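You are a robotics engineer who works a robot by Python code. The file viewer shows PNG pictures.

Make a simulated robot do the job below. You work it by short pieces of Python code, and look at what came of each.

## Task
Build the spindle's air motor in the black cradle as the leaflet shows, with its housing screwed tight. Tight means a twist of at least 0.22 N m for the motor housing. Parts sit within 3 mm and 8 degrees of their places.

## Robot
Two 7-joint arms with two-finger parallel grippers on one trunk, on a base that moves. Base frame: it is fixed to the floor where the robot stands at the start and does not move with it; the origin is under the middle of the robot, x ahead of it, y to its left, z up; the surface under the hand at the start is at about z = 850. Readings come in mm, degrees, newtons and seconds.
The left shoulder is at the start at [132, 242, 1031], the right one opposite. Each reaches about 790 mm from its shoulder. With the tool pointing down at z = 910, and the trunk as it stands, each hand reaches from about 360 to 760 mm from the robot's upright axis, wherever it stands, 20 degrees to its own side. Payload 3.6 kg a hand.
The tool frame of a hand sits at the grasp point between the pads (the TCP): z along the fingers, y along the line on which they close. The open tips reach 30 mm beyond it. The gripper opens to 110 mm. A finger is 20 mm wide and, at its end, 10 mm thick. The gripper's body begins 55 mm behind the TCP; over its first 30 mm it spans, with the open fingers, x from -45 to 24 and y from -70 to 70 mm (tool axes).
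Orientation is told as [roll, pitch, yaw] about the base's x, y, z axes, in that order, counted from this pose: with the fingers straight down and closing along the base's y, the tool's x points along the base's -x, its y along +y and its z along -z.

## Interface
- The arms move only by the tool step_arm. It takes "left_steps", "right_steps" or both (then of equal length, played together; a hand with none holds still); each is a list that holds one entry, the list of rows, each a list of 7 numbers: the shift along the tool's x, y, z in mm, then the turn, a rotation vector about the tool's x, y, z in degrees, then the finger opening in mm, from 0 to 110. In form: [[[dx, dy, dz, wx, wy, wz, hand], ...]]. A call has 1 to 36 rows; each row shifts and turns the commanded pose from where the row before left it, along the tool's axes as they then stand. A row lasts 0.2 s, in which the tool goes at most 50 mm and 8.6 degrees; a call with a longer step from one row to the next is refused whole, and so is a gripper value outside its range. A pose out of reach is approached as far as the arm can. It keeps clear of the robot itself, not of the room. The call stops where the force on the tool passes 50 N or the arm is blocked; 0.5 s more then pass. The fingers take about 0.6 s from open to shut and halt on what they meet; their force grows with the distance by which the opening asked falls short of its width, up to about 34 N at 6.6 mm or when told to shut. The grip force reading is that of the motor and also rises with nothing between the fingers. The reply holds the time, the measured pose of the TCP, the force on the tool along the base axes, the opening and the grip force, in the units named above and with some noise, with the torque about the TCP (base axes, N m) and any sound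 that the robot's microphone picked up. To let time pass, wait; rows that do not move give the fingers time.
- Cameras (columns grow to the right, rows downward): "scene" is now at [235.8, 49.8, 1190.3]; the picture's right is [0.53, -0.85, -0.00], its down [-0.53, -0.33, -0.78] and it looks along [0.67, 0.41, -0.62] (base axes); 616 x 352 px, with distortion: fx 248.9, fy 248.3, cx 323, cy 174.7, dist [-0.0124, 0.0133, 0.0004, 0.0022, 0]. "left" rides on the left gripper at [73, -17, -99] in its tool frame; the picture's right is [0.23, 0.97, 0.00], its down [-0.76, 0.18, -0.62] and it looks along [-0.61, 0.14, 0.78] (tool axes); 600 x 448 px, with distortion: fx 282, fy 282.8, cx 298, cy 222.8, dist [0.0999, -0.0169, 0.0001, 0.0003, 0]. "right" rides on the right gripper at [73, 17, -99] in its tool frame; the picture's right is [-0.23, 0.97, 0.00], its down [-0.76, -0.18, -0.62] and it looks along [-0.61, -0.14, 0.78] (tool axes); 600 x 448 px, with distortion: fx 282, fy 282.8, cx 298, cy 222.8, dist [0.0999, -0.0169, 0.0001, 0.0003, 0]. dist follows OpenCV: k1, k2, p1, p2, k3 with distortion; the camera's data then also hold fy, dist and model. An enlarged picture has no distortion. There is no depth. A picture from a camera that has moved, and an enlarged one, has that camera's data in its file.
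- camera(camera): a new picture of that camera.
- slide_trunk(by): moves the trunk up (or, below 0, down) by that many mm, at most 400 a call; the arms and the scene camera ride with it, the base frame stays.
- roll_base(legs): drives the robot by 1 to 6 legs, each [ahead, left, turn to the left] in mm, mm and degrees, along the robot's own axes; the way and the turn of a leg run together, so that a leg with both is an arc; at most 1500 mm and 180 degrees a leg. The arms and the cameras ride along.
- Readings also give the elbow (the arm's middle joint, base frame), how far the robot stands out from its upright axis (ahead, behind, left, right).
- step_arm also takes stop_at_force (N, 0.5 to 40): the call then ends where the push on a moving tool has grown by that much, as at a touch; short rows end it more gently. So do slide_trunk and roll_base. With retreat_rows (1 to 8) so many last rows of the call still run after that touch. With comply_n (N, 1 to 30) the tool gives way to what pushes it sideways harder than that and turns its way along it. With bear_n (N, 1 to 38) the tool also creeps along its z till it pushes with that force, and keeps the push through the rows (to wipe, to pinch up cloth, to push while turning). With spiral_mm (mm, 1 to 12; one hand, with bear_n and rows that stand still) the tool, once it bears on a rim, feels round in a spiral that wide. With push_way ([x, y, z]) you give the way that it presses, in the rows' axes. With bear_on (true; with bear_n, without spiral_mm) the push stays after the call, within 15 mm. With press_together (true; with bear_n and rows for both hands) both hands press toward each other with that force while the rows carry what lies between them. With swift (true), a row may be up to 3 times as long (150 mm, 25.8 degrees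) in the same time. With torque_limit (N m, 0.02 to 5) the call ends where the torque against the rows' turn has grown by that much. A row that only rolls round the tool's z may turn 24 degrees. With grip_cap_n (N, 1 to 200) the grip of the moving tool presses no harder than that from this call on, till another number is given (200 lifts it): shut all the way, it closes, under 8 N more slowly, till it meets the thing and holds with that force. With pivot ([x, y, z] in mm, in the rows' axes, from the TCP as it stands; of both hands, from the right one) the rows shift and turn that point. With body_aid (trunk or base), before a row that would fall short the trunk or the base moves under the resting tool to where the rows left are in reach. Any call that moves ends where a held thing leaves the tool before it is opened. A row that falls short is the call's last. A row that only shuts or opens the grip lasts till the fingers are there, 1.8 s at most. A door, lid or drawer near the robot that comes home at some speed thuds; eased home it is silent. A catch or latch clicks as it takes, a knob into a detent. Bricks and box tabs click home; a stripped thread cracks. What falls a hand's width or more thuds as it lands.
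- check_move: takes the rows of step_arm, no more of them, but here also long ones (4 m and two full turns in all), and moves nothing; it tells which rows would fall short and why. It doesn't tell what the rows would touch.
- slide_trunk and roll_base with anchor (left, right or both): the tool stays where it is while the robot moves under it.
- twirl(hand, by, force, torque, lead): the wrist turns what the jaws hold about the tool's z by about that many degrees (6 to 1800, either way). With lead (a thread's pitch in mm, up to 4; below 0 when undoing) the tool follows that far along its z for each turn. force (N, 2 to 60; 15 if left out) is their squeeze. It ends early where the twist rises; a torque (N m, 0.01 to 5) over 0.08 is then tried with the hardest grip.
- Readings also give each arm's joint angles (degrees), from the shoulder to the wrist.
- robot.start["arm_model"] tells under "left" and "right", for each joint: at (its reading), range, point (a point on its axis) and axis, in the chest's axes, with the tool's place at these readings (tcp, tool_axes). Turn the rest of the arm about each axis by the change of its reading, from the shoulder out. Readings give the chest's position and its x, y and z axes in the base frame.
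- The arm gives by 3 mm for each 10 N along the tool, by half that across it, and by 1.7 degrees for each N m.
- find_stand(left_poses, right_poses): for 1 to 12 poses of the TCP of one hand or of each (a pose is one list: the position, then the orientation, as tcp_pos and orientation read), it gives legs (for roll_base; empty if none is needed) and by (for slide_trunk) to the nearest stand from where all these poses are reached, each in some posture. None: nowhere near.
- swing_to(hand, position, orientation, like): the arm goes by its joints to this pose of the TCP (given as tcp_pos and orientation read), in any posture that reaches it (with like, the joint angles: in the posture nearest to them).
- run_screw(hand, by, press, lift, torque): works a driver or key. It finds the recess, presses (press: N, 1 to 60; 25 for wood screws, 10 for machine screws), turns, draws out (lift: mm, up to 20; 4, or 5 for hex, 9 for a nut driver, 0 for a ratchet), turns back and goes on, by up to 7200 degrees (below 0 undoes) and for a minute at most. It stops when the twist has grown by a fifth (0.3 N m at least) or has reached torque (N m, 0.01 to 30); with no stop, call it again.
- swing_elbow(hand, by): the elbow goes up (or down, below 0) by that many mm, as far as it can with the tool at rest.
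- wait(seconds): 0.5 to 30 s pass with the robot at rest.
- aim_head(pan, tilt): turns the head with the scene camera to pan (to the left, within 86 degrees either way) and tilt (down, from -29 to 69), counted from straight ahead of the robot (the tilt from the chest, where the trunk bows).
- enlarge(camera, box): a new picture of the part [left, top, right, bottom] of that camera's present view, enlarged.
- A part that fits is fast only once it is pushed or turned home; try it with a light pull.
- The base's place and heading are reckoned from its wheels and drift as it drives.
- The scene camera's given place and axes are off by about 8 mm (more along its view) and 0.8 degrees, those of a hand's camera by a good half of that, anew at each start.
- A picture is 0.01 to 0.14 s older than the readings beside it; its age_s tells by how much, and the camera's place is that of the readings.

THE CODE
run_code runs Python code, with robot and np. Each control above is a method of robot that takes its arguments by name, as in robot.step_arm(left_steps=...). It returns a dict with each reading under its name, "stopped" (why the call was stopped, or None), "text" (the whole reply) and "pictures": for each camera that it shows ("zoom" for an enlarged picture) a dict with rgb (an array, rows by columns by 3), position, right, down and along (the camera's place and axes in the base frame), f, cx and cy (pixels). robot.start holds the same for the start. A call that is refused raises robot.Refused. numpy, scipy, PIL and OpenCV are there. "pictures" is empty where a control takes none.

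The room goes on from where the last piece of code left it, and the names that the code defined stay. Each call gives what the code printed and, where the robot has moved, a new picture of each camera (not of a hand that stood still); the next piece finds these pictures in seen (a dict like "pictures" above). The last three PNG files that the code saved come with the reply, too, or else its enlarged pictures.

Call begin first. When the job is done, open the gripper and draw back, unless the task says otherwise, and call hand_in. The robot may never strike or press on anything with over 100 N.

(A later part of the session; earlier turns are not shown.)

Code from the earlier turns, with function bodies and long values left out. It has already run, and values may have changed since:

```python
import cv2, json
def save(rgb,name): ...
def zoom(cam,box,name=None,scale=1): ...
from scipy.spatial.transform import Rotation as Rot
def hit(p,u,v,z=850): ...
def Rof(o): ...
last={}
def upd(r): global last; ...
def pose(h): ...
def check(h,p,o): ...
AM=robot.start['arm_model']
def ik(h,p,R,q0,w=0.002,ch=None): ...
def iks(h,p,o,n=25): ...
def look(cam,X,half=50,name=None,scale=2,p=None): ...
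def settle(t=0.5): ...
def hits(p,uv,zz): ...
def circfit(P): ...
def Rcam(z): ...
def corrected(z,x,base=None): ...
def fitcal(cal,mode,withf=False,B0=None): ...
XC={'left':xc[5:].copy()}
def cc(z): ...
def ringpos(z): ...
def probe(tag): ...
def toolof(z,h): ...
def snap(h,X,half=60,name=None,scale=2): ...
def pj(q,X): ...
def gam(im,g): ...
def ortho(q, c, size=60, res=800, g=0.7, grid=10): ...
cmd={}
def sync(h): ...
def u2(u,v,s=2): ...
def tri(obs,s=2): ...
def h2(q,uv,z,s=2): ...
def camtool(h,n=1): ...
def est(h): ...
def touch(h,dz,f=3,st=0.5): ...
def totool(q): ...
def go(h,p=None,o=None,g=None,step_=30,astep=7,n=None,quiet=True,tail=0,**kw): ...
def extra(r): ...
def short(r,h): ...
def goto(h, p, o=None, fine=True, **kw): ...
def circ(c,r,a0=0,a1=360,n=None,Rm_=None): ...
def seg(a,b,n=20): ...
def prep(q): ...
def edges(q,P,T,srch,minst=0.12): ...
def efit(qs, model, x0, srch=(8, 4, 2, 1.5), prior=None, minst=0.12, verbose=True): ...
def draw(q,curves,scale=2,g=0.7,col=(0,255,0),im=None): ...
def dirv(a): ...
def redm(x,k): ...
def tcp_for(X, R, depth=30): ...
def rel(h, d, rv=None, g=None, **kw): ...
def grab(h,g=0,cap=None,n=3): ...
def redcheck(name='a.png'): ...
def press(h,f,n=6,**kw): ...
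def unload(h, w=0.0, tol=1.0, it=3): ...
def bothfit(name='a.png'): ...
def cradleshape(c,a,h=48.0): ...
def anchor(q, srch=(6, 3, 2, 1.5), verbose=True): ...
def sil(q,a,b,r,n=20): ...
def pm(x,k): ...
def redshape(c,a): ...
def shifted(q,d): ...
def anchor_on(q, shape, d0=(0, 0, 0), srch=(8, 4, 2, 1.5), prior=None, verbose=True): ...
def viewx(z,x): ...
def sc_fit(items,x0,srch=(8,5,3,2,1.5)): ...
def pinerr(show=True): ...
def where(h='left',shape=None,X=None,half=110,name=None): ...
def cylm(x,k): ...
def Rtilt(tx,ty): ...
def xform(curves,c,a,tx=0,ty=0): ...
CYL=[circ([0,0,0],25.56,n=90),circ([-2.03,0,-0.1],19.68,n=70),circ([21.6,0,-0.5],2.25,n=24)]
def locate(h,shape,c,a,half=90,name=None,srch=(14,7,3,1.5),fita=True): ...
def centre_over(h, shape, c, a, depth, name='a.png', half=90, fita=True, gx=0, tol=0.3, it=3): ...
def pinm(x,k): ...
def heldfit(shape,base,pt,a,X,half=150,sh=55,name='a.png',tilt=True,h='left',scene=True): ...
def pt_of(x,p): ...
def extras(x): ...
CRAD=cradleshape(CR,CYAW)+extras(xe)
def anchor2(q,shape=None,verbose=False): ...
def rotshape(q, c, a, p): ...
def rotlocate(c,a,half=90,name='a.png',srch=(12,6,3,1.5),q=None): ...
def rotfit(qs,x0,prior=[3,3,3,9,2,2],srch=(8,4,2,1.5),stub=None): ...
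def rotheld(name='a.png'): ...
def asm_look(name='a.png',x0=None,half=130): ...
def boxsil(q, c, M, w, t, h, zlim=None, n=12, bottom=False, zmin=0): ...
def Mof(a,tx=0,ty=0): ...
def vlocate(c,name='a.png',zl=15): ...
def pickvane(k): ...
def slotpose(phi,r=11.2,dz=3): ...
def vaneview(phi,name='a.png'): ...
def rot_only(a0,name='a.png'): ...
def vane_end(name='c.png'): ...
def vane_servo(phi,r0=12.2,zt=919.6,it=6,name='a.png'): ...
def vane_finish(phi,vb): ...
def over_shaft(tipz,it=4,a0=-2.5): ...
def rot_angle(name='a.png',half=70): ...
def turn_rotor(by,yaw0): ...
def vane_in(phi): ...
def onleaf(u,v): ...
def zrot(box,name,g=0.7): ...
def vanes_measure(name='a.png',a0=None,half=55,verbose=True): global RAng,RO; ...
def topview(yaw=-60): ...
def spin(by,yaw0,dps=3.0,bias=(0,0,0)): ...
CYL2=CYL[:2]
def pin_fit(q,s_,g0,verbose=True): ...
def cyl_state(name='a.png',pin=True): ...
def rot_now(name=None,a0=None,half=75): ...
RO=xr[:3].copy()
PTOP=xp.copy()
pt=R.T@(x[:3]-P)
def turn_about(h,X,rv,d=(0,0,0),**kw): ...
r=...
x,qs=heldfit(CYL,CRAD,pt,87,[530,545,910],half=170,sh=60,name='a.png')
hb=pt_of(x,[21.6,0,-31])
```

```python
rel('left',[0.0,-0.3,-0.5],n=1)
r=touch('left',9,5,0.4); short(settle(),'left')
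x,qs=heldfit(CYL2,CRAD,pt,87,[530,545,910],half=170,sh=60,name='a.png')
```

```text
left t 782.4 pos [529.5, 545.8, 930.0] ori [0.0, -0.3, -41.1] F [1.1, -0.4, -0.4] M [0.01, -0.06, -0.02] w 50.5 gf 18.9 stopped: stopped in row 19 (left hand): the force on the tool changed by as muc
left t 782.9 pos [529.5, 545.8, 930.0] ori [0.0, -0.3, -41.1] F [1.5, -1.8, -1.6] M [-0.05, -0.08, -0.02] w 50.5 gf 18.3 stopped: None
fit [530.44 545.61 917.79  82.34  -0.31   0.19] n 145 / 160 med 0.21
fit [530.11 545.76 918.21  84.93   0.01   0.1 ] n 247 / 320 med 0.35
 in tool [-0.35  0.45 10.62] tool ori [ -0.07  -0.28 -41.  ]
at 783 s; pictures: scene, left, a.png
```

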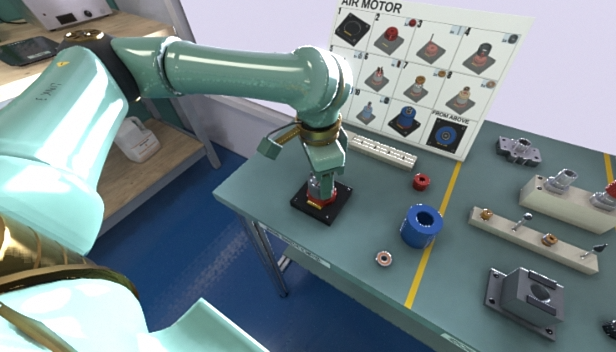

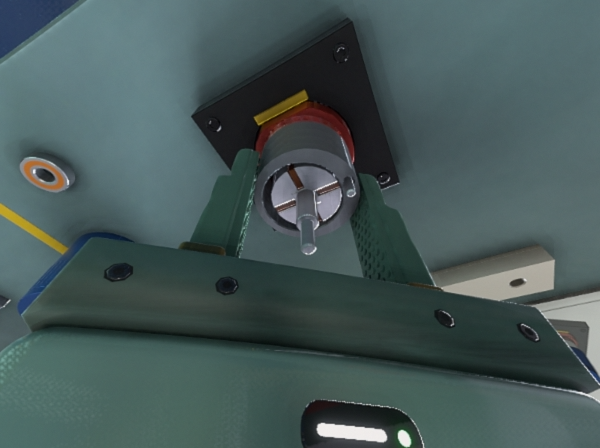

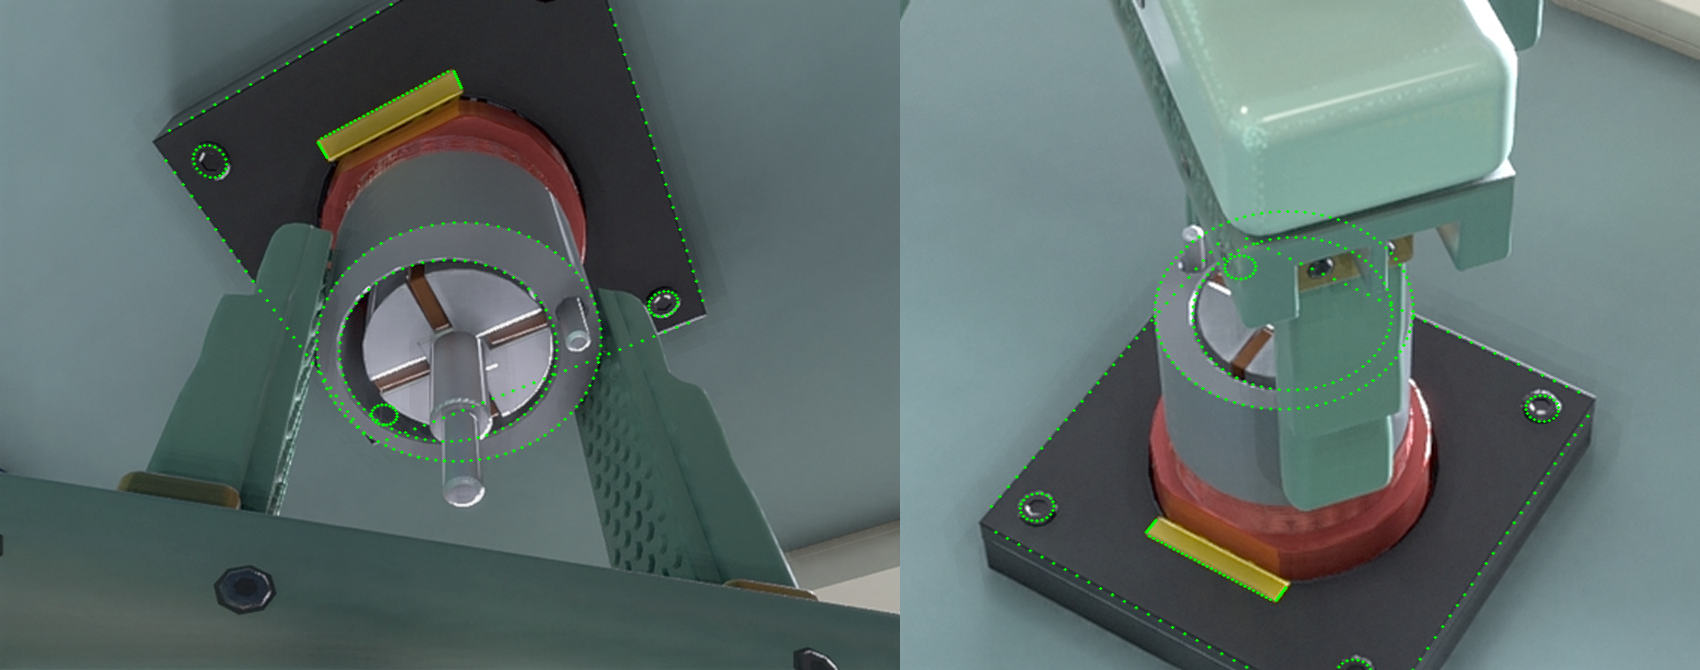

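```python
press('left',7); unload('left')
go('left',g=56,n=2); go('left',g=76,n=2)
rel('left',[0,0,72],step_=12)
topview(-60)
out,z=vanes_measure('a.png')
x,q,s_=asm_look('b.png',np.r_[RO,-2])
xp,m=pin_fit(q,s_,PTOP)
```

```text
left t 784.2 pos [529.3, 545.6, 930.0] ori [0.1, -0.3, -41.1] F [2.1, -1.4, 6.2] M [0.01, -0.02, 0.02] w 50.5 gf 18.6 stopped: None
  mean F [1.69, -0.27, 5.11]
unloaded [ 2.62 -2.18 -1.64] [529.4 546.  929.8]
rotor -2.3 off cyl [ 0.07 -0.05 -0.16] vanes (angle, inner, outer) [(358, 8.1, 16.6), (88, 6.3, 17.2), (178, 5.6, 19.4), (268, 7.2, 16.8)]
fit [530.08 545.49 917.59  -2.08] n 446 / 464 med 0.37
fit [529.87 545.62 918.14] n 299 / 320 med 0.38
fit [531.07 566.95 928.  ] n 87 / 88 med 0.2
at 792 s; pictures: scene, left, a.png, b.png
```

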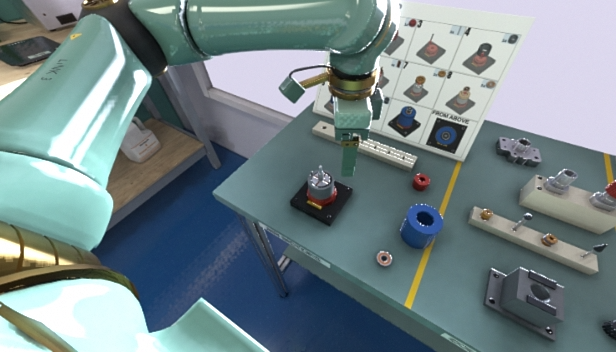

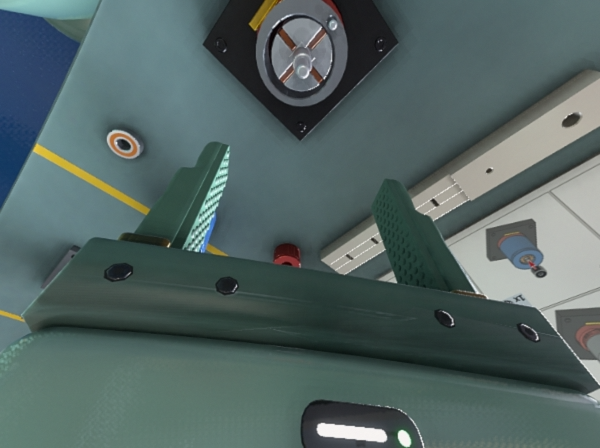

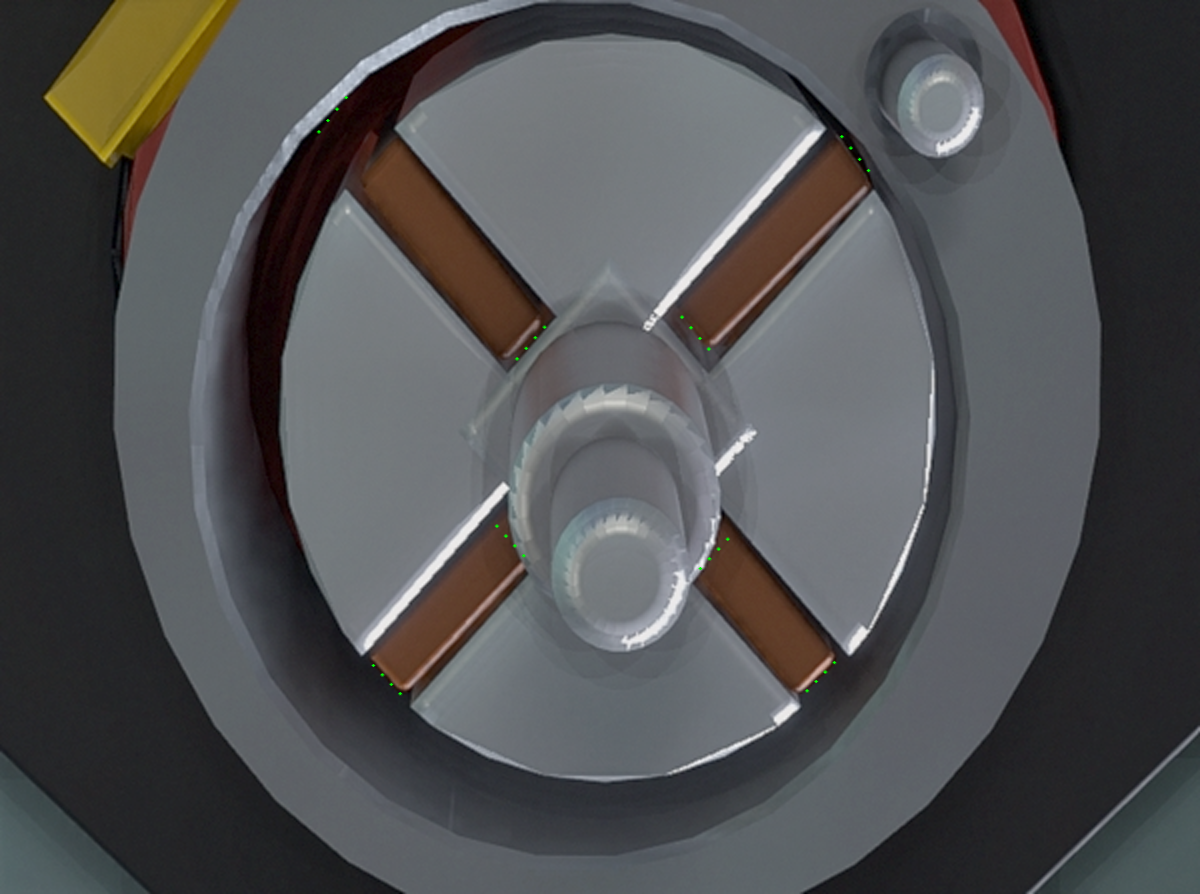

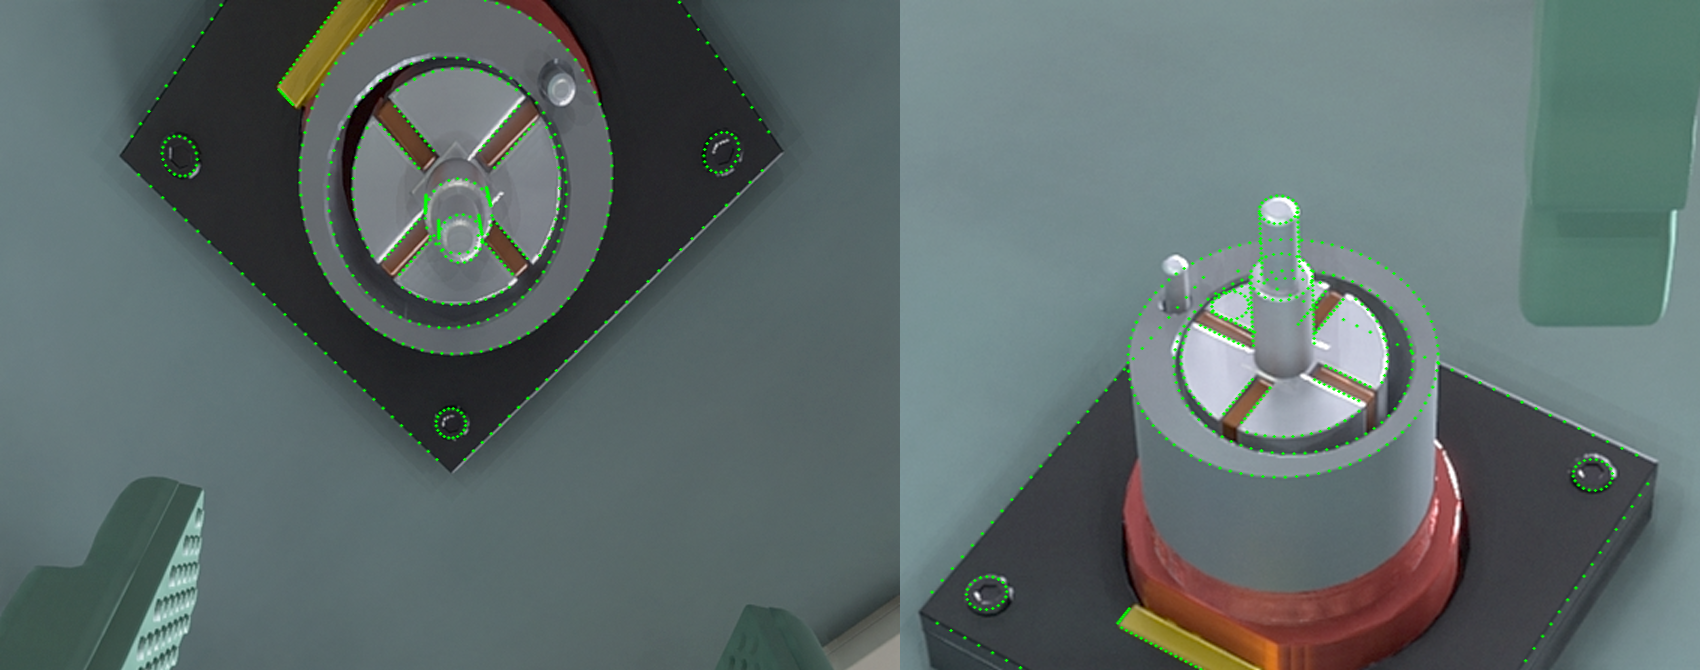

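```python
RO=x[:3].copy(); PTOP=xp.copy()
Rg=Rof([0,0,-41])
go('left',[500,660,1060],Rg,g=76,step_=30)
settle()
z=zoom('scene',[330,55,510,160],'a.png',2)
upd(robot.aim_head(pan=-35,tilt=48))
p=robot.camera(camera='scene')['pictures']['scene']
save(cv2.resize(p['rgb'],None,fx=2,fy=2,interpolation=cv2.INTER_CUBIC),'b.png')
print(last['text'])
```

```text
time_s: 795.7
left_tcp_pos: [499.1, 656.3, 1058.9]
left_orientation: [0.2, 0.1, -40.8]
left_wrist_force: [-0.4, -0.5, 0.2]
left_moment: [-0.04, 0.01, -0.02]
left_gripper_width: 76.3
left_grip_force: 0.2
left_joint angles: [123.9, 71.2, -91.8, 122.9, 152.8, -128.5, 59.1]
left_elbow: [309.5, 863.7, 1182.2]
right_tcp_pos: [488.4, 73.4, 1221.3]
right_orientation: [0.2, -4.2, -1.0]
right_wrist_force: [-0.4, -0.6, 0.0]
right_moment: [0.0, -0.01, -0.01]
right_gripper_width: 110.0
right_grip_force: 0.1
right_joint angles: [169.2, 50.2, -121.2, 108.0, -91.1, 123.5, -172.2]
right_elbow: [279.0, -127.7, 1330.2]
trunk travel left (down, up): [-250.0, 514.0]
robot x, y, heading: [97.7, 340.1, -0.6]
stands out: [453.0, 314.0, 594.0, 541.0]
chest position: [169.9, 339.3, 1136.1]
chest axes: [[0.9804, -0.0087, -0.1969], [0.0089, 1.0, 0.0], [0.1969, -0.0017, 0.9804]]
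head pan, tilt: [-34.9, 48.1]
at 796 s; pictures: scene, left, a.png, b.png
```

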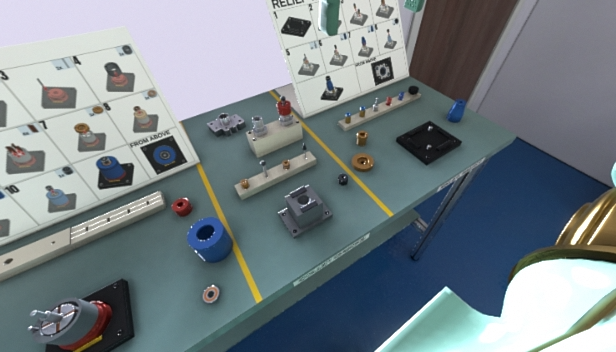

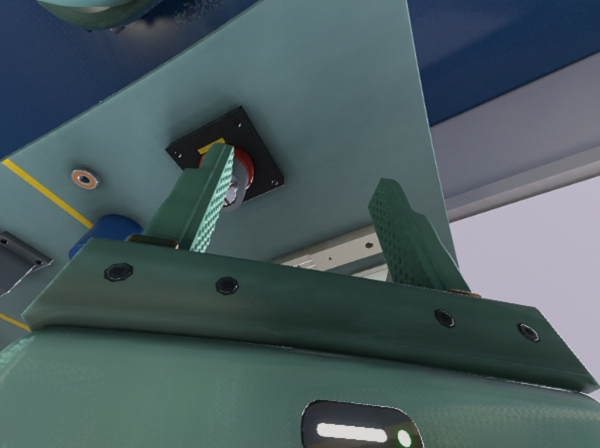

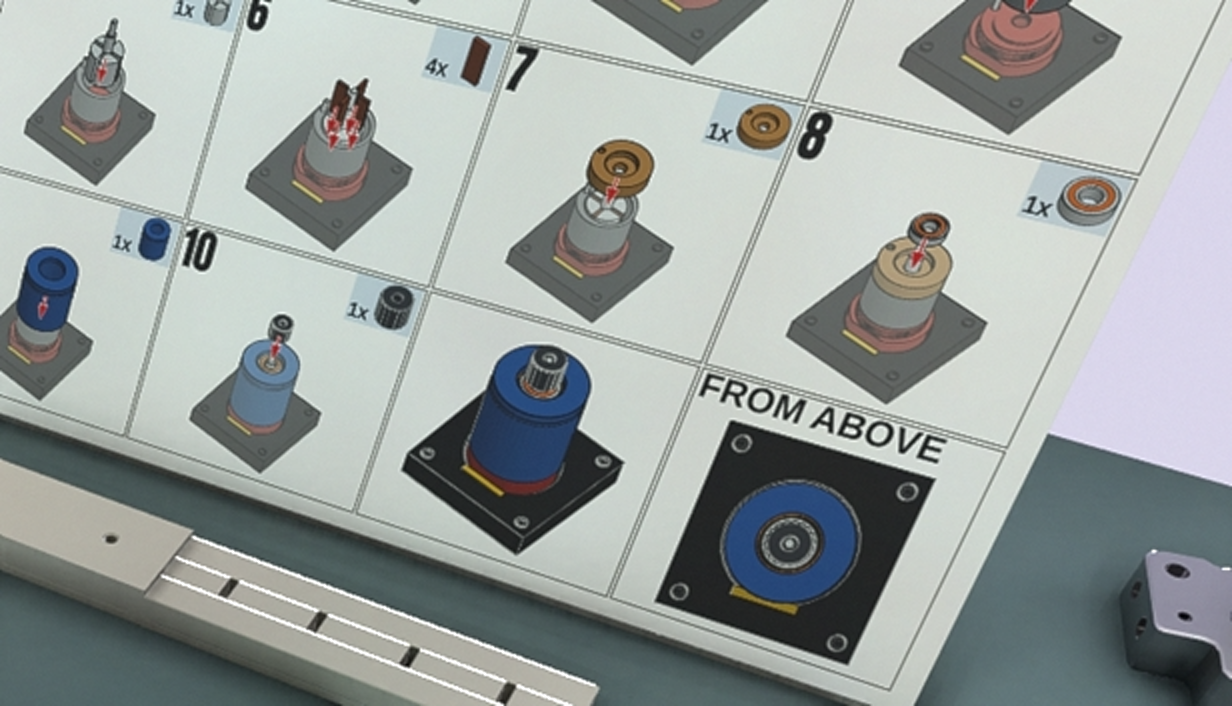

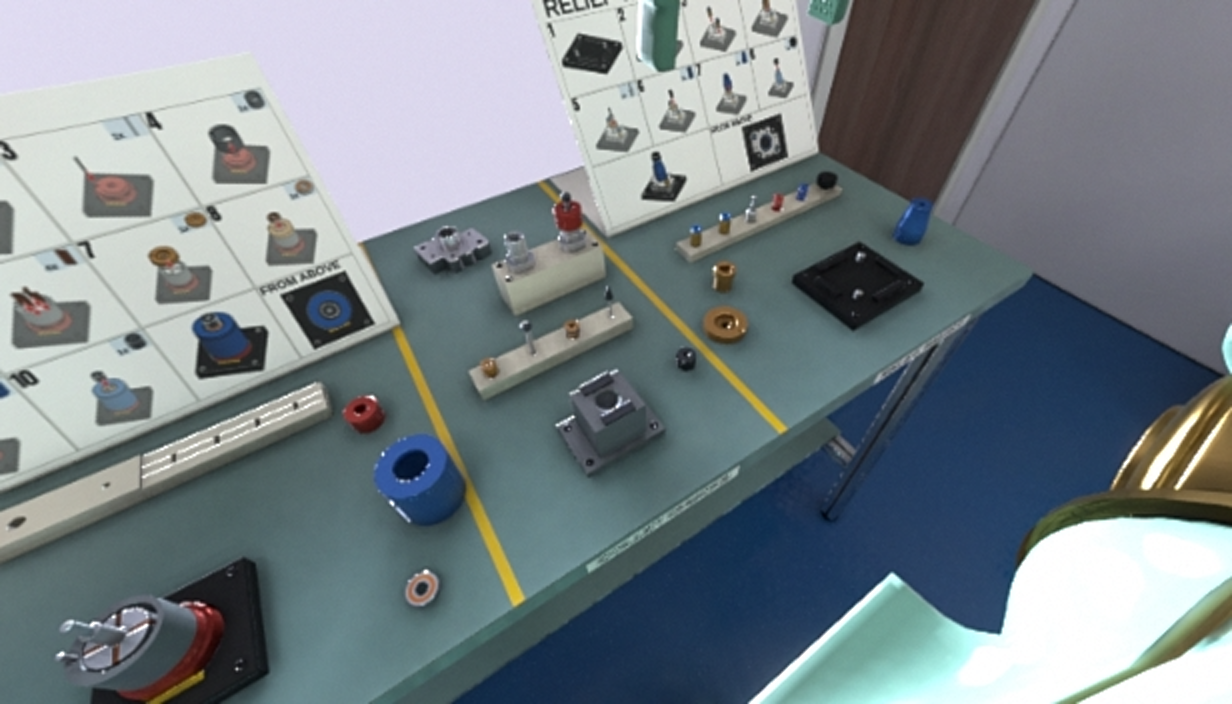

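```python
pc=corrected(p,XC['scene'])
print(hit(pc,362.5,162,858),hit(pc,343,180,862),hit(pc,361.5,138,865))
s1=snap('scene',hit(pc,354,168,858),40,'a.png')
z=zoom('scene',[330,50,440,135],'b.png',2)
z=zoom('scene',[40,150,140,207],'c.png',2)
```

```text
[556.17527984 -10.95476939 858.        ] [536.27178193  62.8487458  862.        ] [618.09053947 -59.67212336 865.        ]
at 796 s; pictures: a.png, b.png, c.png
```

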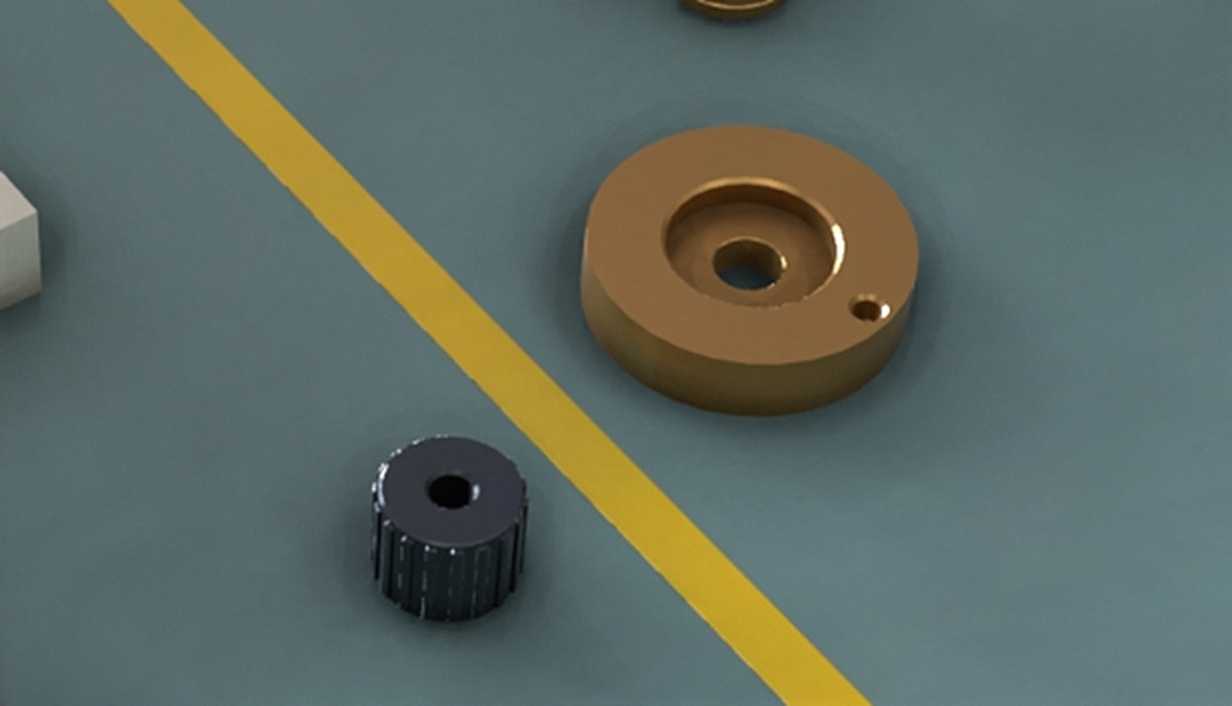

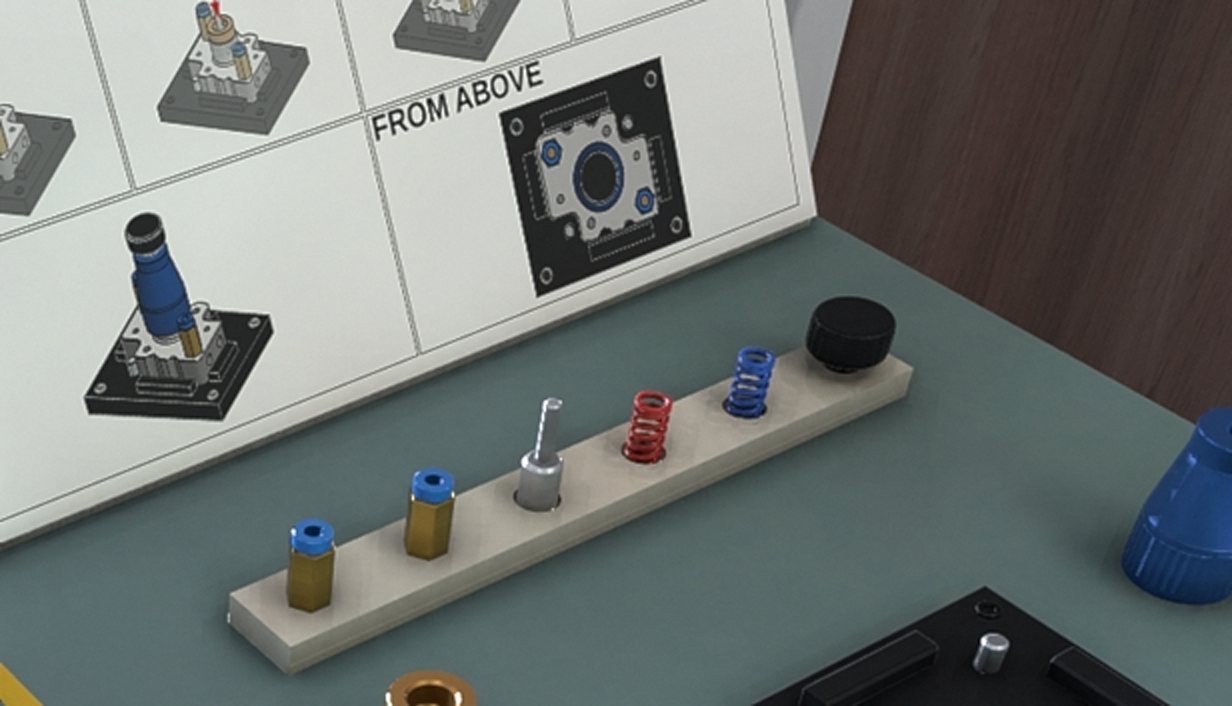

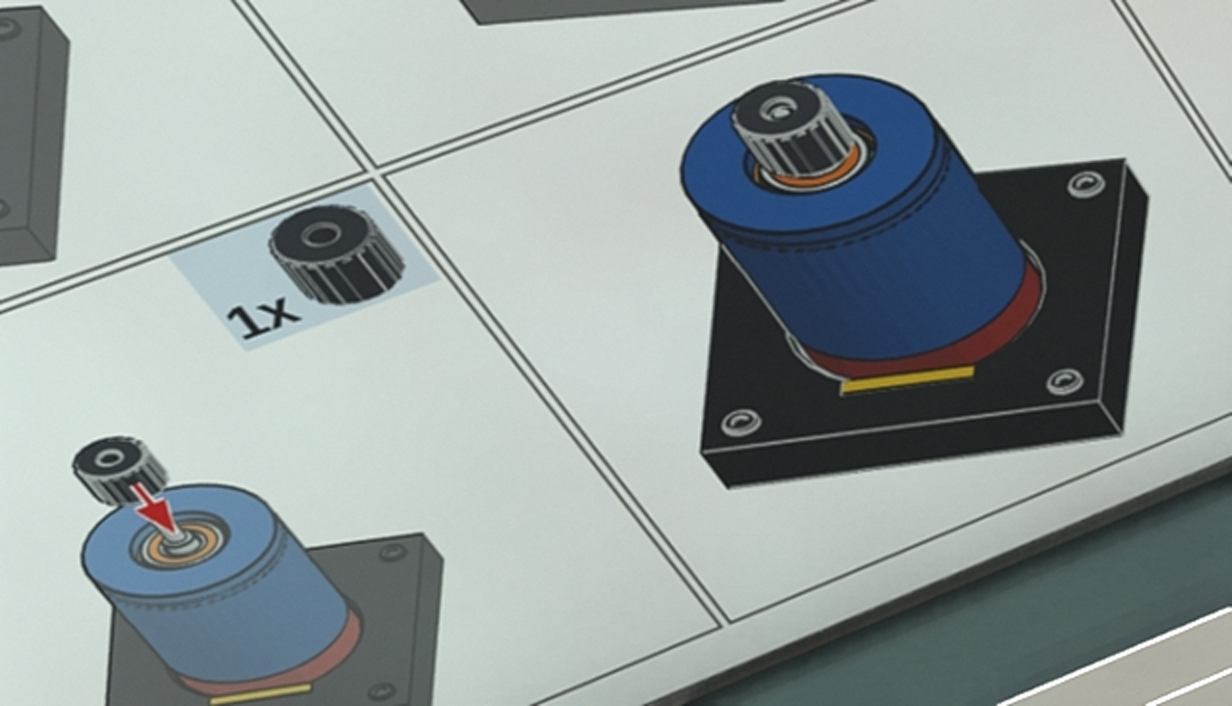

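```python
for X in ([556,-11,885],[536,63,890]):
  for yaw in (-30,-75,-120,-165):
    r=robot.find_stand(left_poses=[X+[0,0,yaw]])
    print(X,yaw,r['text'].replace('\n',' | ')[:200])
```

```text
[556, -11, 885] -30 legs: [[75.0, -225.0, 0.0]] | by: 0.0
[556, -11, 885] -75 legs: [[75.0, -225.0, 0.0]] | by: 0.0
[556, -11, 885] -120 legs: [[75.0, -225.0, 0.0]] | by: 0.0
[556, -11, 885] -165 legs: [[75.0, -225.0, 0.0]] | by: 0.0
[536, 63, 890] -30 legs: [[75.0, -150.0, 0.0]] | by: 0.0
[536, 63, 890] -75 legs: [[75.0, -150.0, 0.0]] | by: 0.0
[536, 63, 890] -120 legs: [[75.0, -150.0, 0.0]] | by: 0.0
[536, 63, 890] -165 legs: [[75.0, -150.0, 0.0]] | by: 0.0
at 796 s; pictures: scene
```

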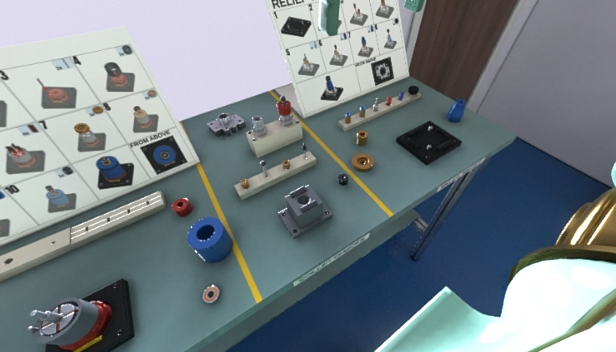

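```python
print(np.array(AM['right']['range']))
for X,o in [([556,-11,1000],[0,0,0]),([556,-11,885],[0,0,0]),([610,450,885],[0,0,45]),([470,445,885],[0,0,45])]:
    print(X,o); iks('right',X,o,n=14)
for X in ([610,450,885],[470,445,885],[620,420,885]):
  for yaw in (0,45,90):
    r=robot.find_stand(right_poses=[X+[0,0,yaw]])
    print(X,yaw,r['text'].replace('\n',' | ')[:200])
for nm,uv in dict(edge1=(258,302),edge2=(392,216),line_top=(199,166),fix1=(279,214),fix2=(296,237),fix3=(332,215)).items(): print(nm,hit(pc,*uv,851.7).round(0))
```

```text
[[ -66.  170.]
 [ -23.  147.]
 [-147.  147.]
 [   2.  144.]
 [-164.  164.]
 [-164.  164.]
 [-172.  172.]]
[556, -11, 1000] [0, 0, 0]
[ 114.   68.  -95.  111.  136. -117.   81.] 0.02 margin 28 elbow [ 325. -183. 1162.]
[ 149.  -20.  140.  111. -113.  -64.  -40.] 0.08 margin 3 elbow [ 404.  184. 1340.]
[ 133.   66. -119.  111. -111.  105. -172.] 0.13 margin 0 elbow [ 320. -178. 1201.]
[556, -11, 885] [0, 0, 0]
[  86.   68.  -83.  111.  115. -104.   75.] 0.01 margin 33 elbow [ 324. -182. 1099.]
[-42. 125.  30. 111. 119. -67.  60.] 0.03 margin 22 elbow [ 353. -151. 1227.]
[ 111.   67. -113.  111. -118.   90. -164.] 0.05 margin 8 elbow [ 332. -180. 1146.]
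[134. -18. 143. 111. -99. -51. -55.] 0.07 margin 4 elbow [ 456.  173. 1274.]
[610, 450, 885] [0, 0, 45]
[  91.  -13.  -86.   58.  114. -109.   59.] 0.05 margin 10 elbow [ 482.  191. 1083.]
[ 68. -23. -44.  58. 150. 144. 131.] 0.1 margin 0 elbow [432. 236. 996.]
[470, 445, 885] [0, 0, 45]
[  93.   -6.  -93.   94.  116. -107.   89.] 0.02 margin 17 elbow [ 491.  157. 1087.]
[ 108.   -9. -106.   94. -110.   86. -150.] 0.04 margin 14 elbow [ 491.  169. 1159.]
[ 63. -12. -66.  94. 155. 164. 147.] 0.08 margin 0 elbow [431. 184. 956.]
[610, 450, 885] 0 legs: [[75.0, 75.0, 0.0]] | by: 0.0
[610, 450, 885] 45 legs: [[75.0, 75.0, 0.0]] | by: 0.0
[610, 450, 885] 90 legs: [[75.0, 75.0, 0.0]] | by: 0.0
[470, 445, 885] 0 legs: [] | by: 0.0
[470, 445, 885] 45 legs: [] | by: 0.0
[470, 445, 885] 90 legs: [] | by: 0.0
[620, 420, 885] 0 legs: [[0.0, 0.0, 15.0]] | by: 0.0
[620, 420, 885] 45 legs: [[0.0, 0.0, 15.0]] | by: 0.0
[620, 420, 885] 90 legs: [[0.0, 0.0, 15.0]] | by: 0.0
edge1 [419. 325. 852.]
edge2 [411.  35. 852.]
line_top [781. 314. 852.]
fix1 [547. 219. 852.]
fix2 [483. 216. 852.]
fix3 [483. 132. 852.]
at 796 s; pictures: scene
```

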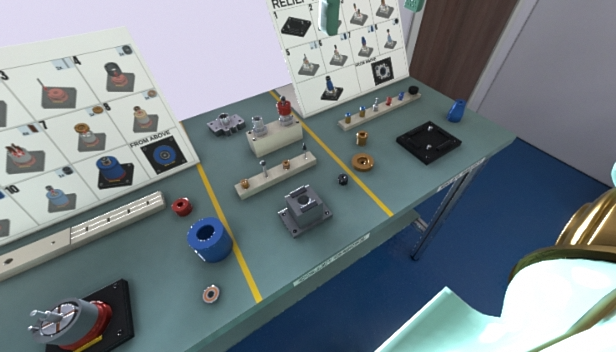

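```python
for yaw in (-41,-90): print(robot.find_stand(left_poses=[[500,272,885,0,0,yaw]])['text'])
sol=iks('right',[480,20,1200],[0,0,0],n=10)
try:
    r=upd(robot.swing_to(hand='right',position=[480,20,1200],orientation=[0,0,0],like=[140,70,-100,115,150,-130,85]))
    print(r['text'])
except robot.Refused as e_: print('refused',e_)
sync('right')
```

```text
legs: []
by: 0.0
legs: []
by: 0.0
[ 12. 143.  18. 109. -68. 104. 172.] 0.19 margin 0 elbow [ 211.  -86. 1386.]
refused it found no way there; nothing moved
at 796 s; pictures: scene
```

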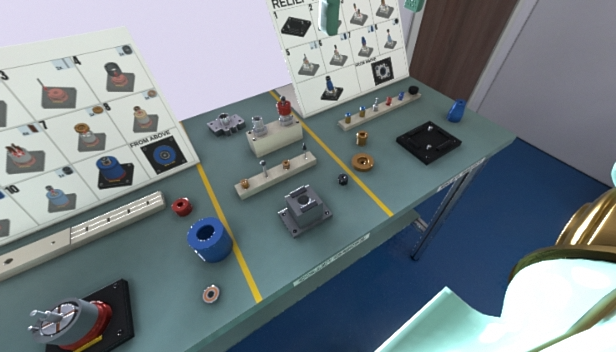

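```python
q0=np.array(last['right_joint angles'])
for X in ([556,-11,1000],[556,-11,885],[500,272,1000],[500,272,885]):
  for yaw in (-120,-60,0,60,120):
    qq,e_,mg=ik('right',np.array(X,float),Rof([0,0,yaw]),[120,60,-113,111,-118,95,np.clip(-164+yaw*(-1),-170,170)])
    print(X,yaw,qq.round(0),round(e_,1),round(mg))
print(check('right',[520,0,1060],[0,0,-60]))
print(check('right',[520,0,1060],[0,0,60]))
```

```text
[556, -11, 1000] -120 [ 118.   68.  -99.  111. -120.  114.  -56.] 0.0 33
[556, -11, 1000] -60 [ 119.   68. -101.  111. -119.  114. -115.] 0.0 33
[556, -11, 1000] 0 [ 133.   66. -119.  111. -111.  105. -172.] 0.1 0
[556, -11, 1000] 60 [ 150.   47. -147.  133. -114.   70. -172.] 138.7 0
[556, -11, 1000] 120 [ 150.   15. -147.  144. -128.   54. -172.] 254.9 0
[556, -11, 885] -120 [  99.   68.  -98.  111. -124.   97.  -47.] 0.0 33
[556, -11, 885] -60 [ 100.   68.  -99.  111. -124.   97. -107.] 0.0 33
[556, -11, 885] 0 [ 111.   67. -113.  111. -118.   90. -164.] 0.0 8
[556, -11, 885] 60 [ 131.   50. -147.  125. -125.   63. -172.] 103.0 0
[556, -11, 885] 120 [ 135.   20. -147.  144. -142.   64. -172.] 235.4 0
[500, 272, 1000] -120 [ 119.   26.  -98.  117. -107.  100.   -2.] 0.0 27
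[500, 272, 1000] -60 [ 119.   26.  -98.  117. -106.  100.  -62.] 0.0 27
[500, 272, 1000] 0 [ 120.   25.  -99.  117. -105.   98. -121.] 0.0 27
[500, 272, 1000] 60 [ 136.   21. -115.  121.  -90.   77. -172.] 18.8 0
[500, 272, 1000] 120 [ 167.  -11. -147.  138.  -98.    7. -172.] 105.8 0
[500, 272, 885] -120 [ 106.   24. -106.  117. -119.   90.    6.] 0.0 27
[500, 272, 885] -60 [ 106.   24. -106.  117. -119.   90.  -54.] 0.0 27
[500, 272, 885] 0 [ 108.   24. -108.  117. -117.   88. -113.] 0.0 27
[500, 272, 885] 60 [ 120.   19. -121.  117. -104.   71. -168.] 0.1 4
[500, 272, 885] 120 [ 146.  -10. -147.  130. -109.   21. -172.] 65.2 0
every row is in reach
right hand would fall short: row 1, 2, 3, 4, 5, 6, 7, 8 (row 1: joint 1, 7 at its end (1 is at the shoulder); short by 19.0 mm and 7.0 degrees; another posture of the arm reaches the last pose; with body_aid the robot looks for a place from which the rows are in reach)
at 796 s; pictures: scene
```

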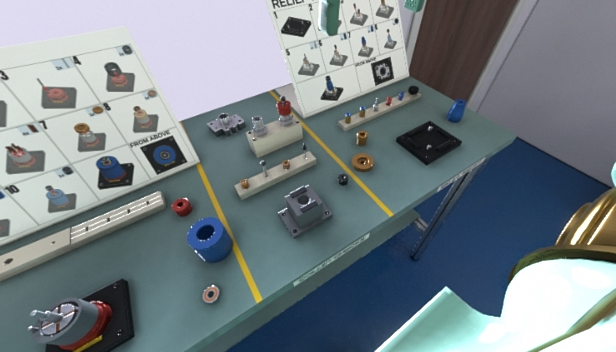

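```python
PL=np.array([553,-11,864.])
go('right',[520,0,1060],[0,0,-60],g=76,step_=25)
views=[]
def rview(X,half=70):
    settle(0.6); z=look('right',X,half); z['tcp']=pose('right'); views.append(z); return z
Rg=Rof([0,0,-60]); go('right',PL-Rg@[15,0,80],Rg,step_=20); z=rview(PL,90)
save(cv2.resize(z['rgb'],None,fx=2,fy=2,interpolation=cv2.INTER_CUBIC),'a.png'); short(last,'right')
print(last['right_joint angles'])
```

```text
right t 801.0 pos [560.9, -26.7, 945.3] ori [0.2, 0.0, -59.9] F [0.5, -0.8, 0.5] M [0.0, 0.0, 0.01] w 76.1 gf 0.1 stopped: None
[126.1, 67.1, -120.3, 109.7, -112.5, 95.9, -110.1]
at 801 s; pictures: scene, right, a.png
```

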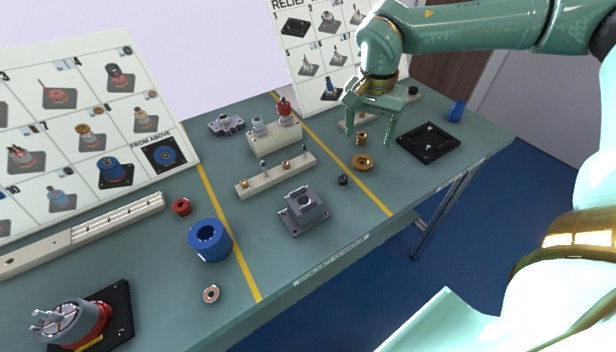

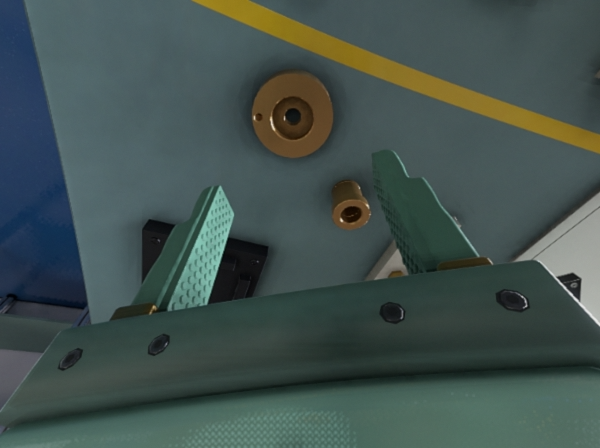

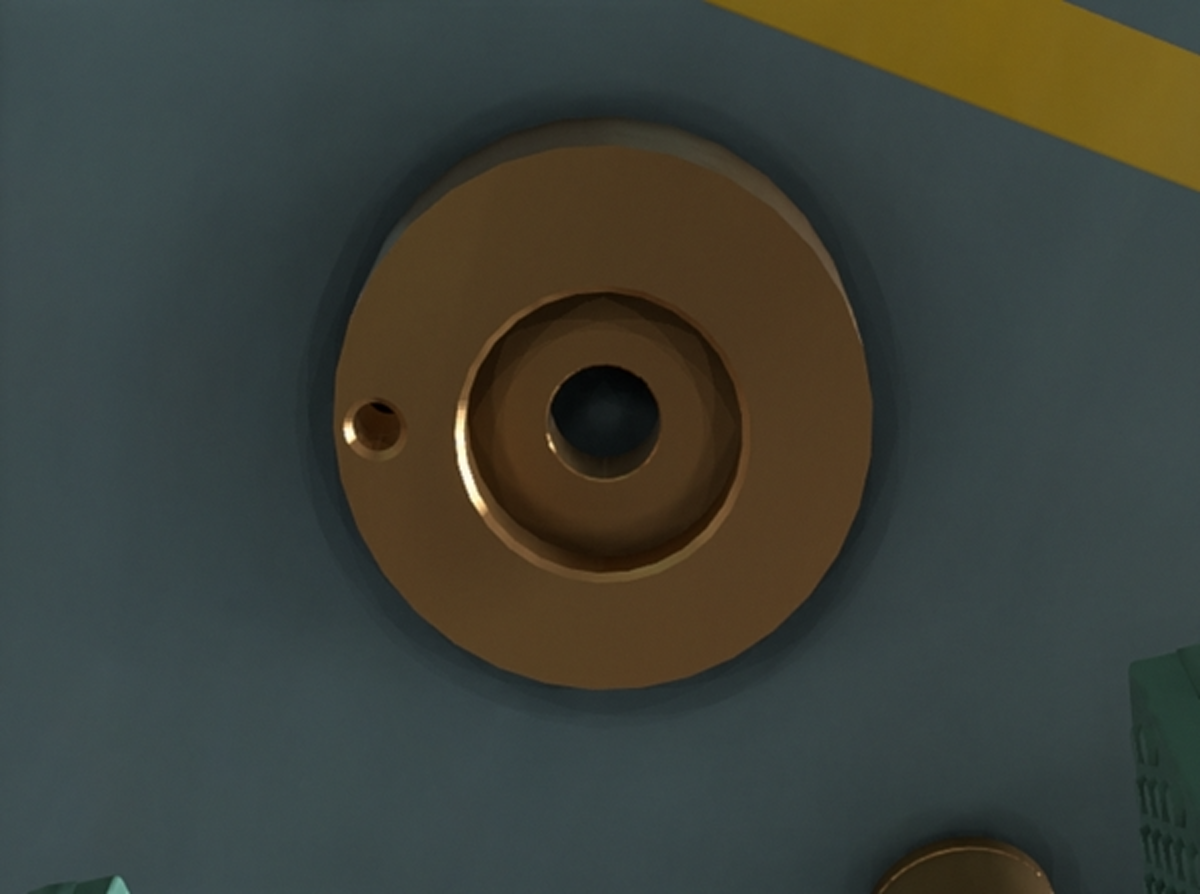

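```python
for yaw,off in [(-60,[-15,0,110]),(-120,[30,15,76]),(-120,[-30,0,130]),(-180,[0,0,76]),(-180,[40,20,140]),(-240,[25,10,76]),(-240,[-25,0,120]),(-150,[50,17,76]),(-90,[0,0,76])]:
    Rg=Rof([0,0,yaw]); r=go('right',PL-Rg@np.array(off,float),Rg,step_=20,astep=8); z=rview(PL,90)
    print(last['right_tcp_pos'],last['right_orientation'],last['right_joint angles'])
ims=[cv2.resize(v['rgb'],None,fx=0.6,fy=0.6) for v in views]
save(np.vstack([np.hstack(ims[:5]),np.hstack(ims[5:10])]),'a.png')
```

```text
[544.8, 0.6, 974.4] [0.2, 0.0, -59.9] [129.6, 66.8, -118.3, 115.1, -112.2, 100.7, -106.7]
[522.8, -28.9, 941.0] [-0.2, 0.0, -119.8] [121.7, 74.6, -114.2, 117.7, -118.3, 100.8, -50.0]
[568.3, 15.5, 993.3] [-0.2, 0.0, -119.8] [125.8, 61.9, -111.7, 109.5, -112.0, 104.7, -48.6]
[552.4, -12.5, 941.9] [-0.1, -0.3, -179.8] [114.8, 68.6, -107.2, 112.4, -118.3, 101.4, 10.7]
[511.6, 8.2, 1004.3] [0.0, -0.1, -179.8] [125.2, 71.3, -105.8, 121.8, -116.6, 112.4, 12.1]
[548.1, 14.2, 939.7] [0.3, 0.0, 120.3] [114.0, 66.2, -104.9, 115.4, -118.8, 102.4, 75.8]
[565.3, -31.9, 985.7] [0.3, 0.0, 120.3] [120.5, 68.7, -104.9, 107.6, -118.5, 110.6, 61.4]
[500.8, -22.7, 939.8] [0.0, -0.1, -149.9] [121.3, 77.7, -112.2, 123.7, -120.4, 103.2, -17.6]
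[552.3, -12.6, 941.0] [-0.1, -0.1, -90.0] [119.4, 67.4, -114.2, 111.9, -115.6, 97.2, -77.3]
at 822 s; pictures: scene, right, a.png
```

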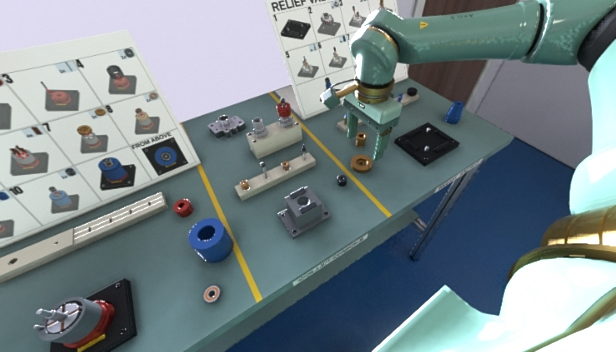

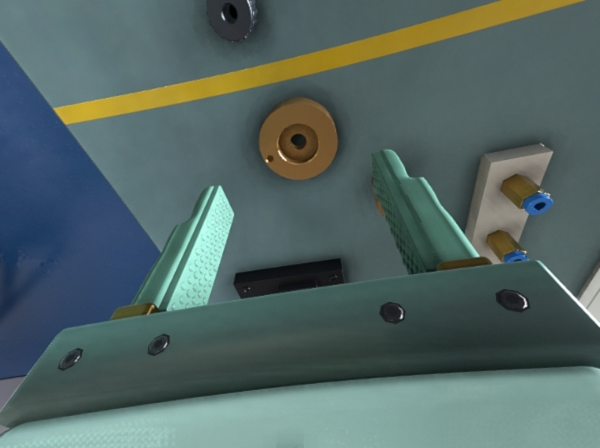

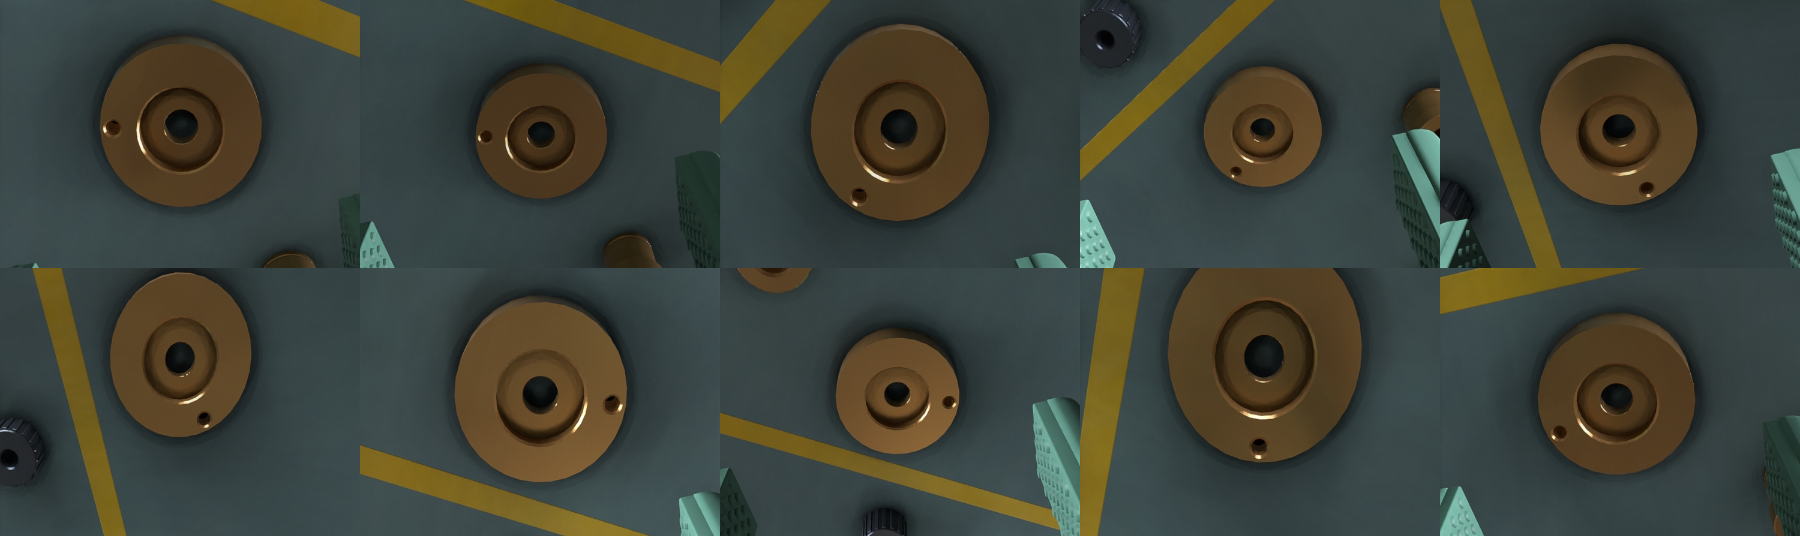

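```python
z=views[0]; c0=hit(z,603/2,417/2,864); h0=hit(z,375/2,429/2,864); a0=np.degrees(np.arctan2(*(h0-c0)[[1,0]])); print(c0,h0,a0)
def plt_(p): return [circ([0,0,0],p[0],n=90),circ([0,0,0],p[1],n=60),circ([21.6,0,0],p[2],n=24)]
pp=[25.56,13.9,3.0]
ind=[]
for v in views:
    m=(v['rgb'][...,0].astype(float)-v['rgb'][...,2])>18
    x=efit([v],lambda x,k:xform(plt_(pp)[:1],x[:3],0),c0,srch=(40,20,10,5,2),prior=[30]*3,verbose=False)
    x=efit([v],lambda x,k:xform(plt_(pp),x[:3],x[3]),np.r_[x,a0],srch=(6,3,1.5),prior=[30]*4); ind.append(x)
ims=[cv2.resize(draw(v,xform(plt_(pp),x[:3],x[3]),1),None,fx=0.6,fy=0.6) for v,x in zip(views,ind)]
save(np.vstack([np.hstack(ims[:5]),np.hstack(ims[5:10])]),'a.png')
```

```text
[552.71986065  -9.11049038 864.        ] [532.63361382 -16.35342183 864.        ] -160.17112315881425
fit [ 553.51  -12.14  861.25 -164.47] n 143 / 174 med 0.27
fit [ 558.93  -24.33  814.98 -159.78] n 68 / 174 med 0.59
fit [ 551.78  -12.49  861.27 -160.56] n 153 / 174 med 0.34
fit [ 552.13  -13.19  862.54 -166.14] n 154 / 174 med 0.21
fit [ 550.69  -10.2   862.14 -163.88] n 152 / 174 med 0.26
fit [ 551.23  -10.63  862.7  -160.89] n 144 / 174 med 0.27
fit [ 552.88  -10.11  862.64 -162.41] n 153 / 174 med 0.32
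fit [ 553.88   -9.78  862.08 -162.46] n 153 / 174 med 0.19
fit [ 552.22  -12.66  862.56 -160.33] n 139 / 174 med 0.33
fit [ 551.42  -13.64  862.11 -158.91] n 146 / 174 med 0.29
at 822 s; pictures: a.png
```

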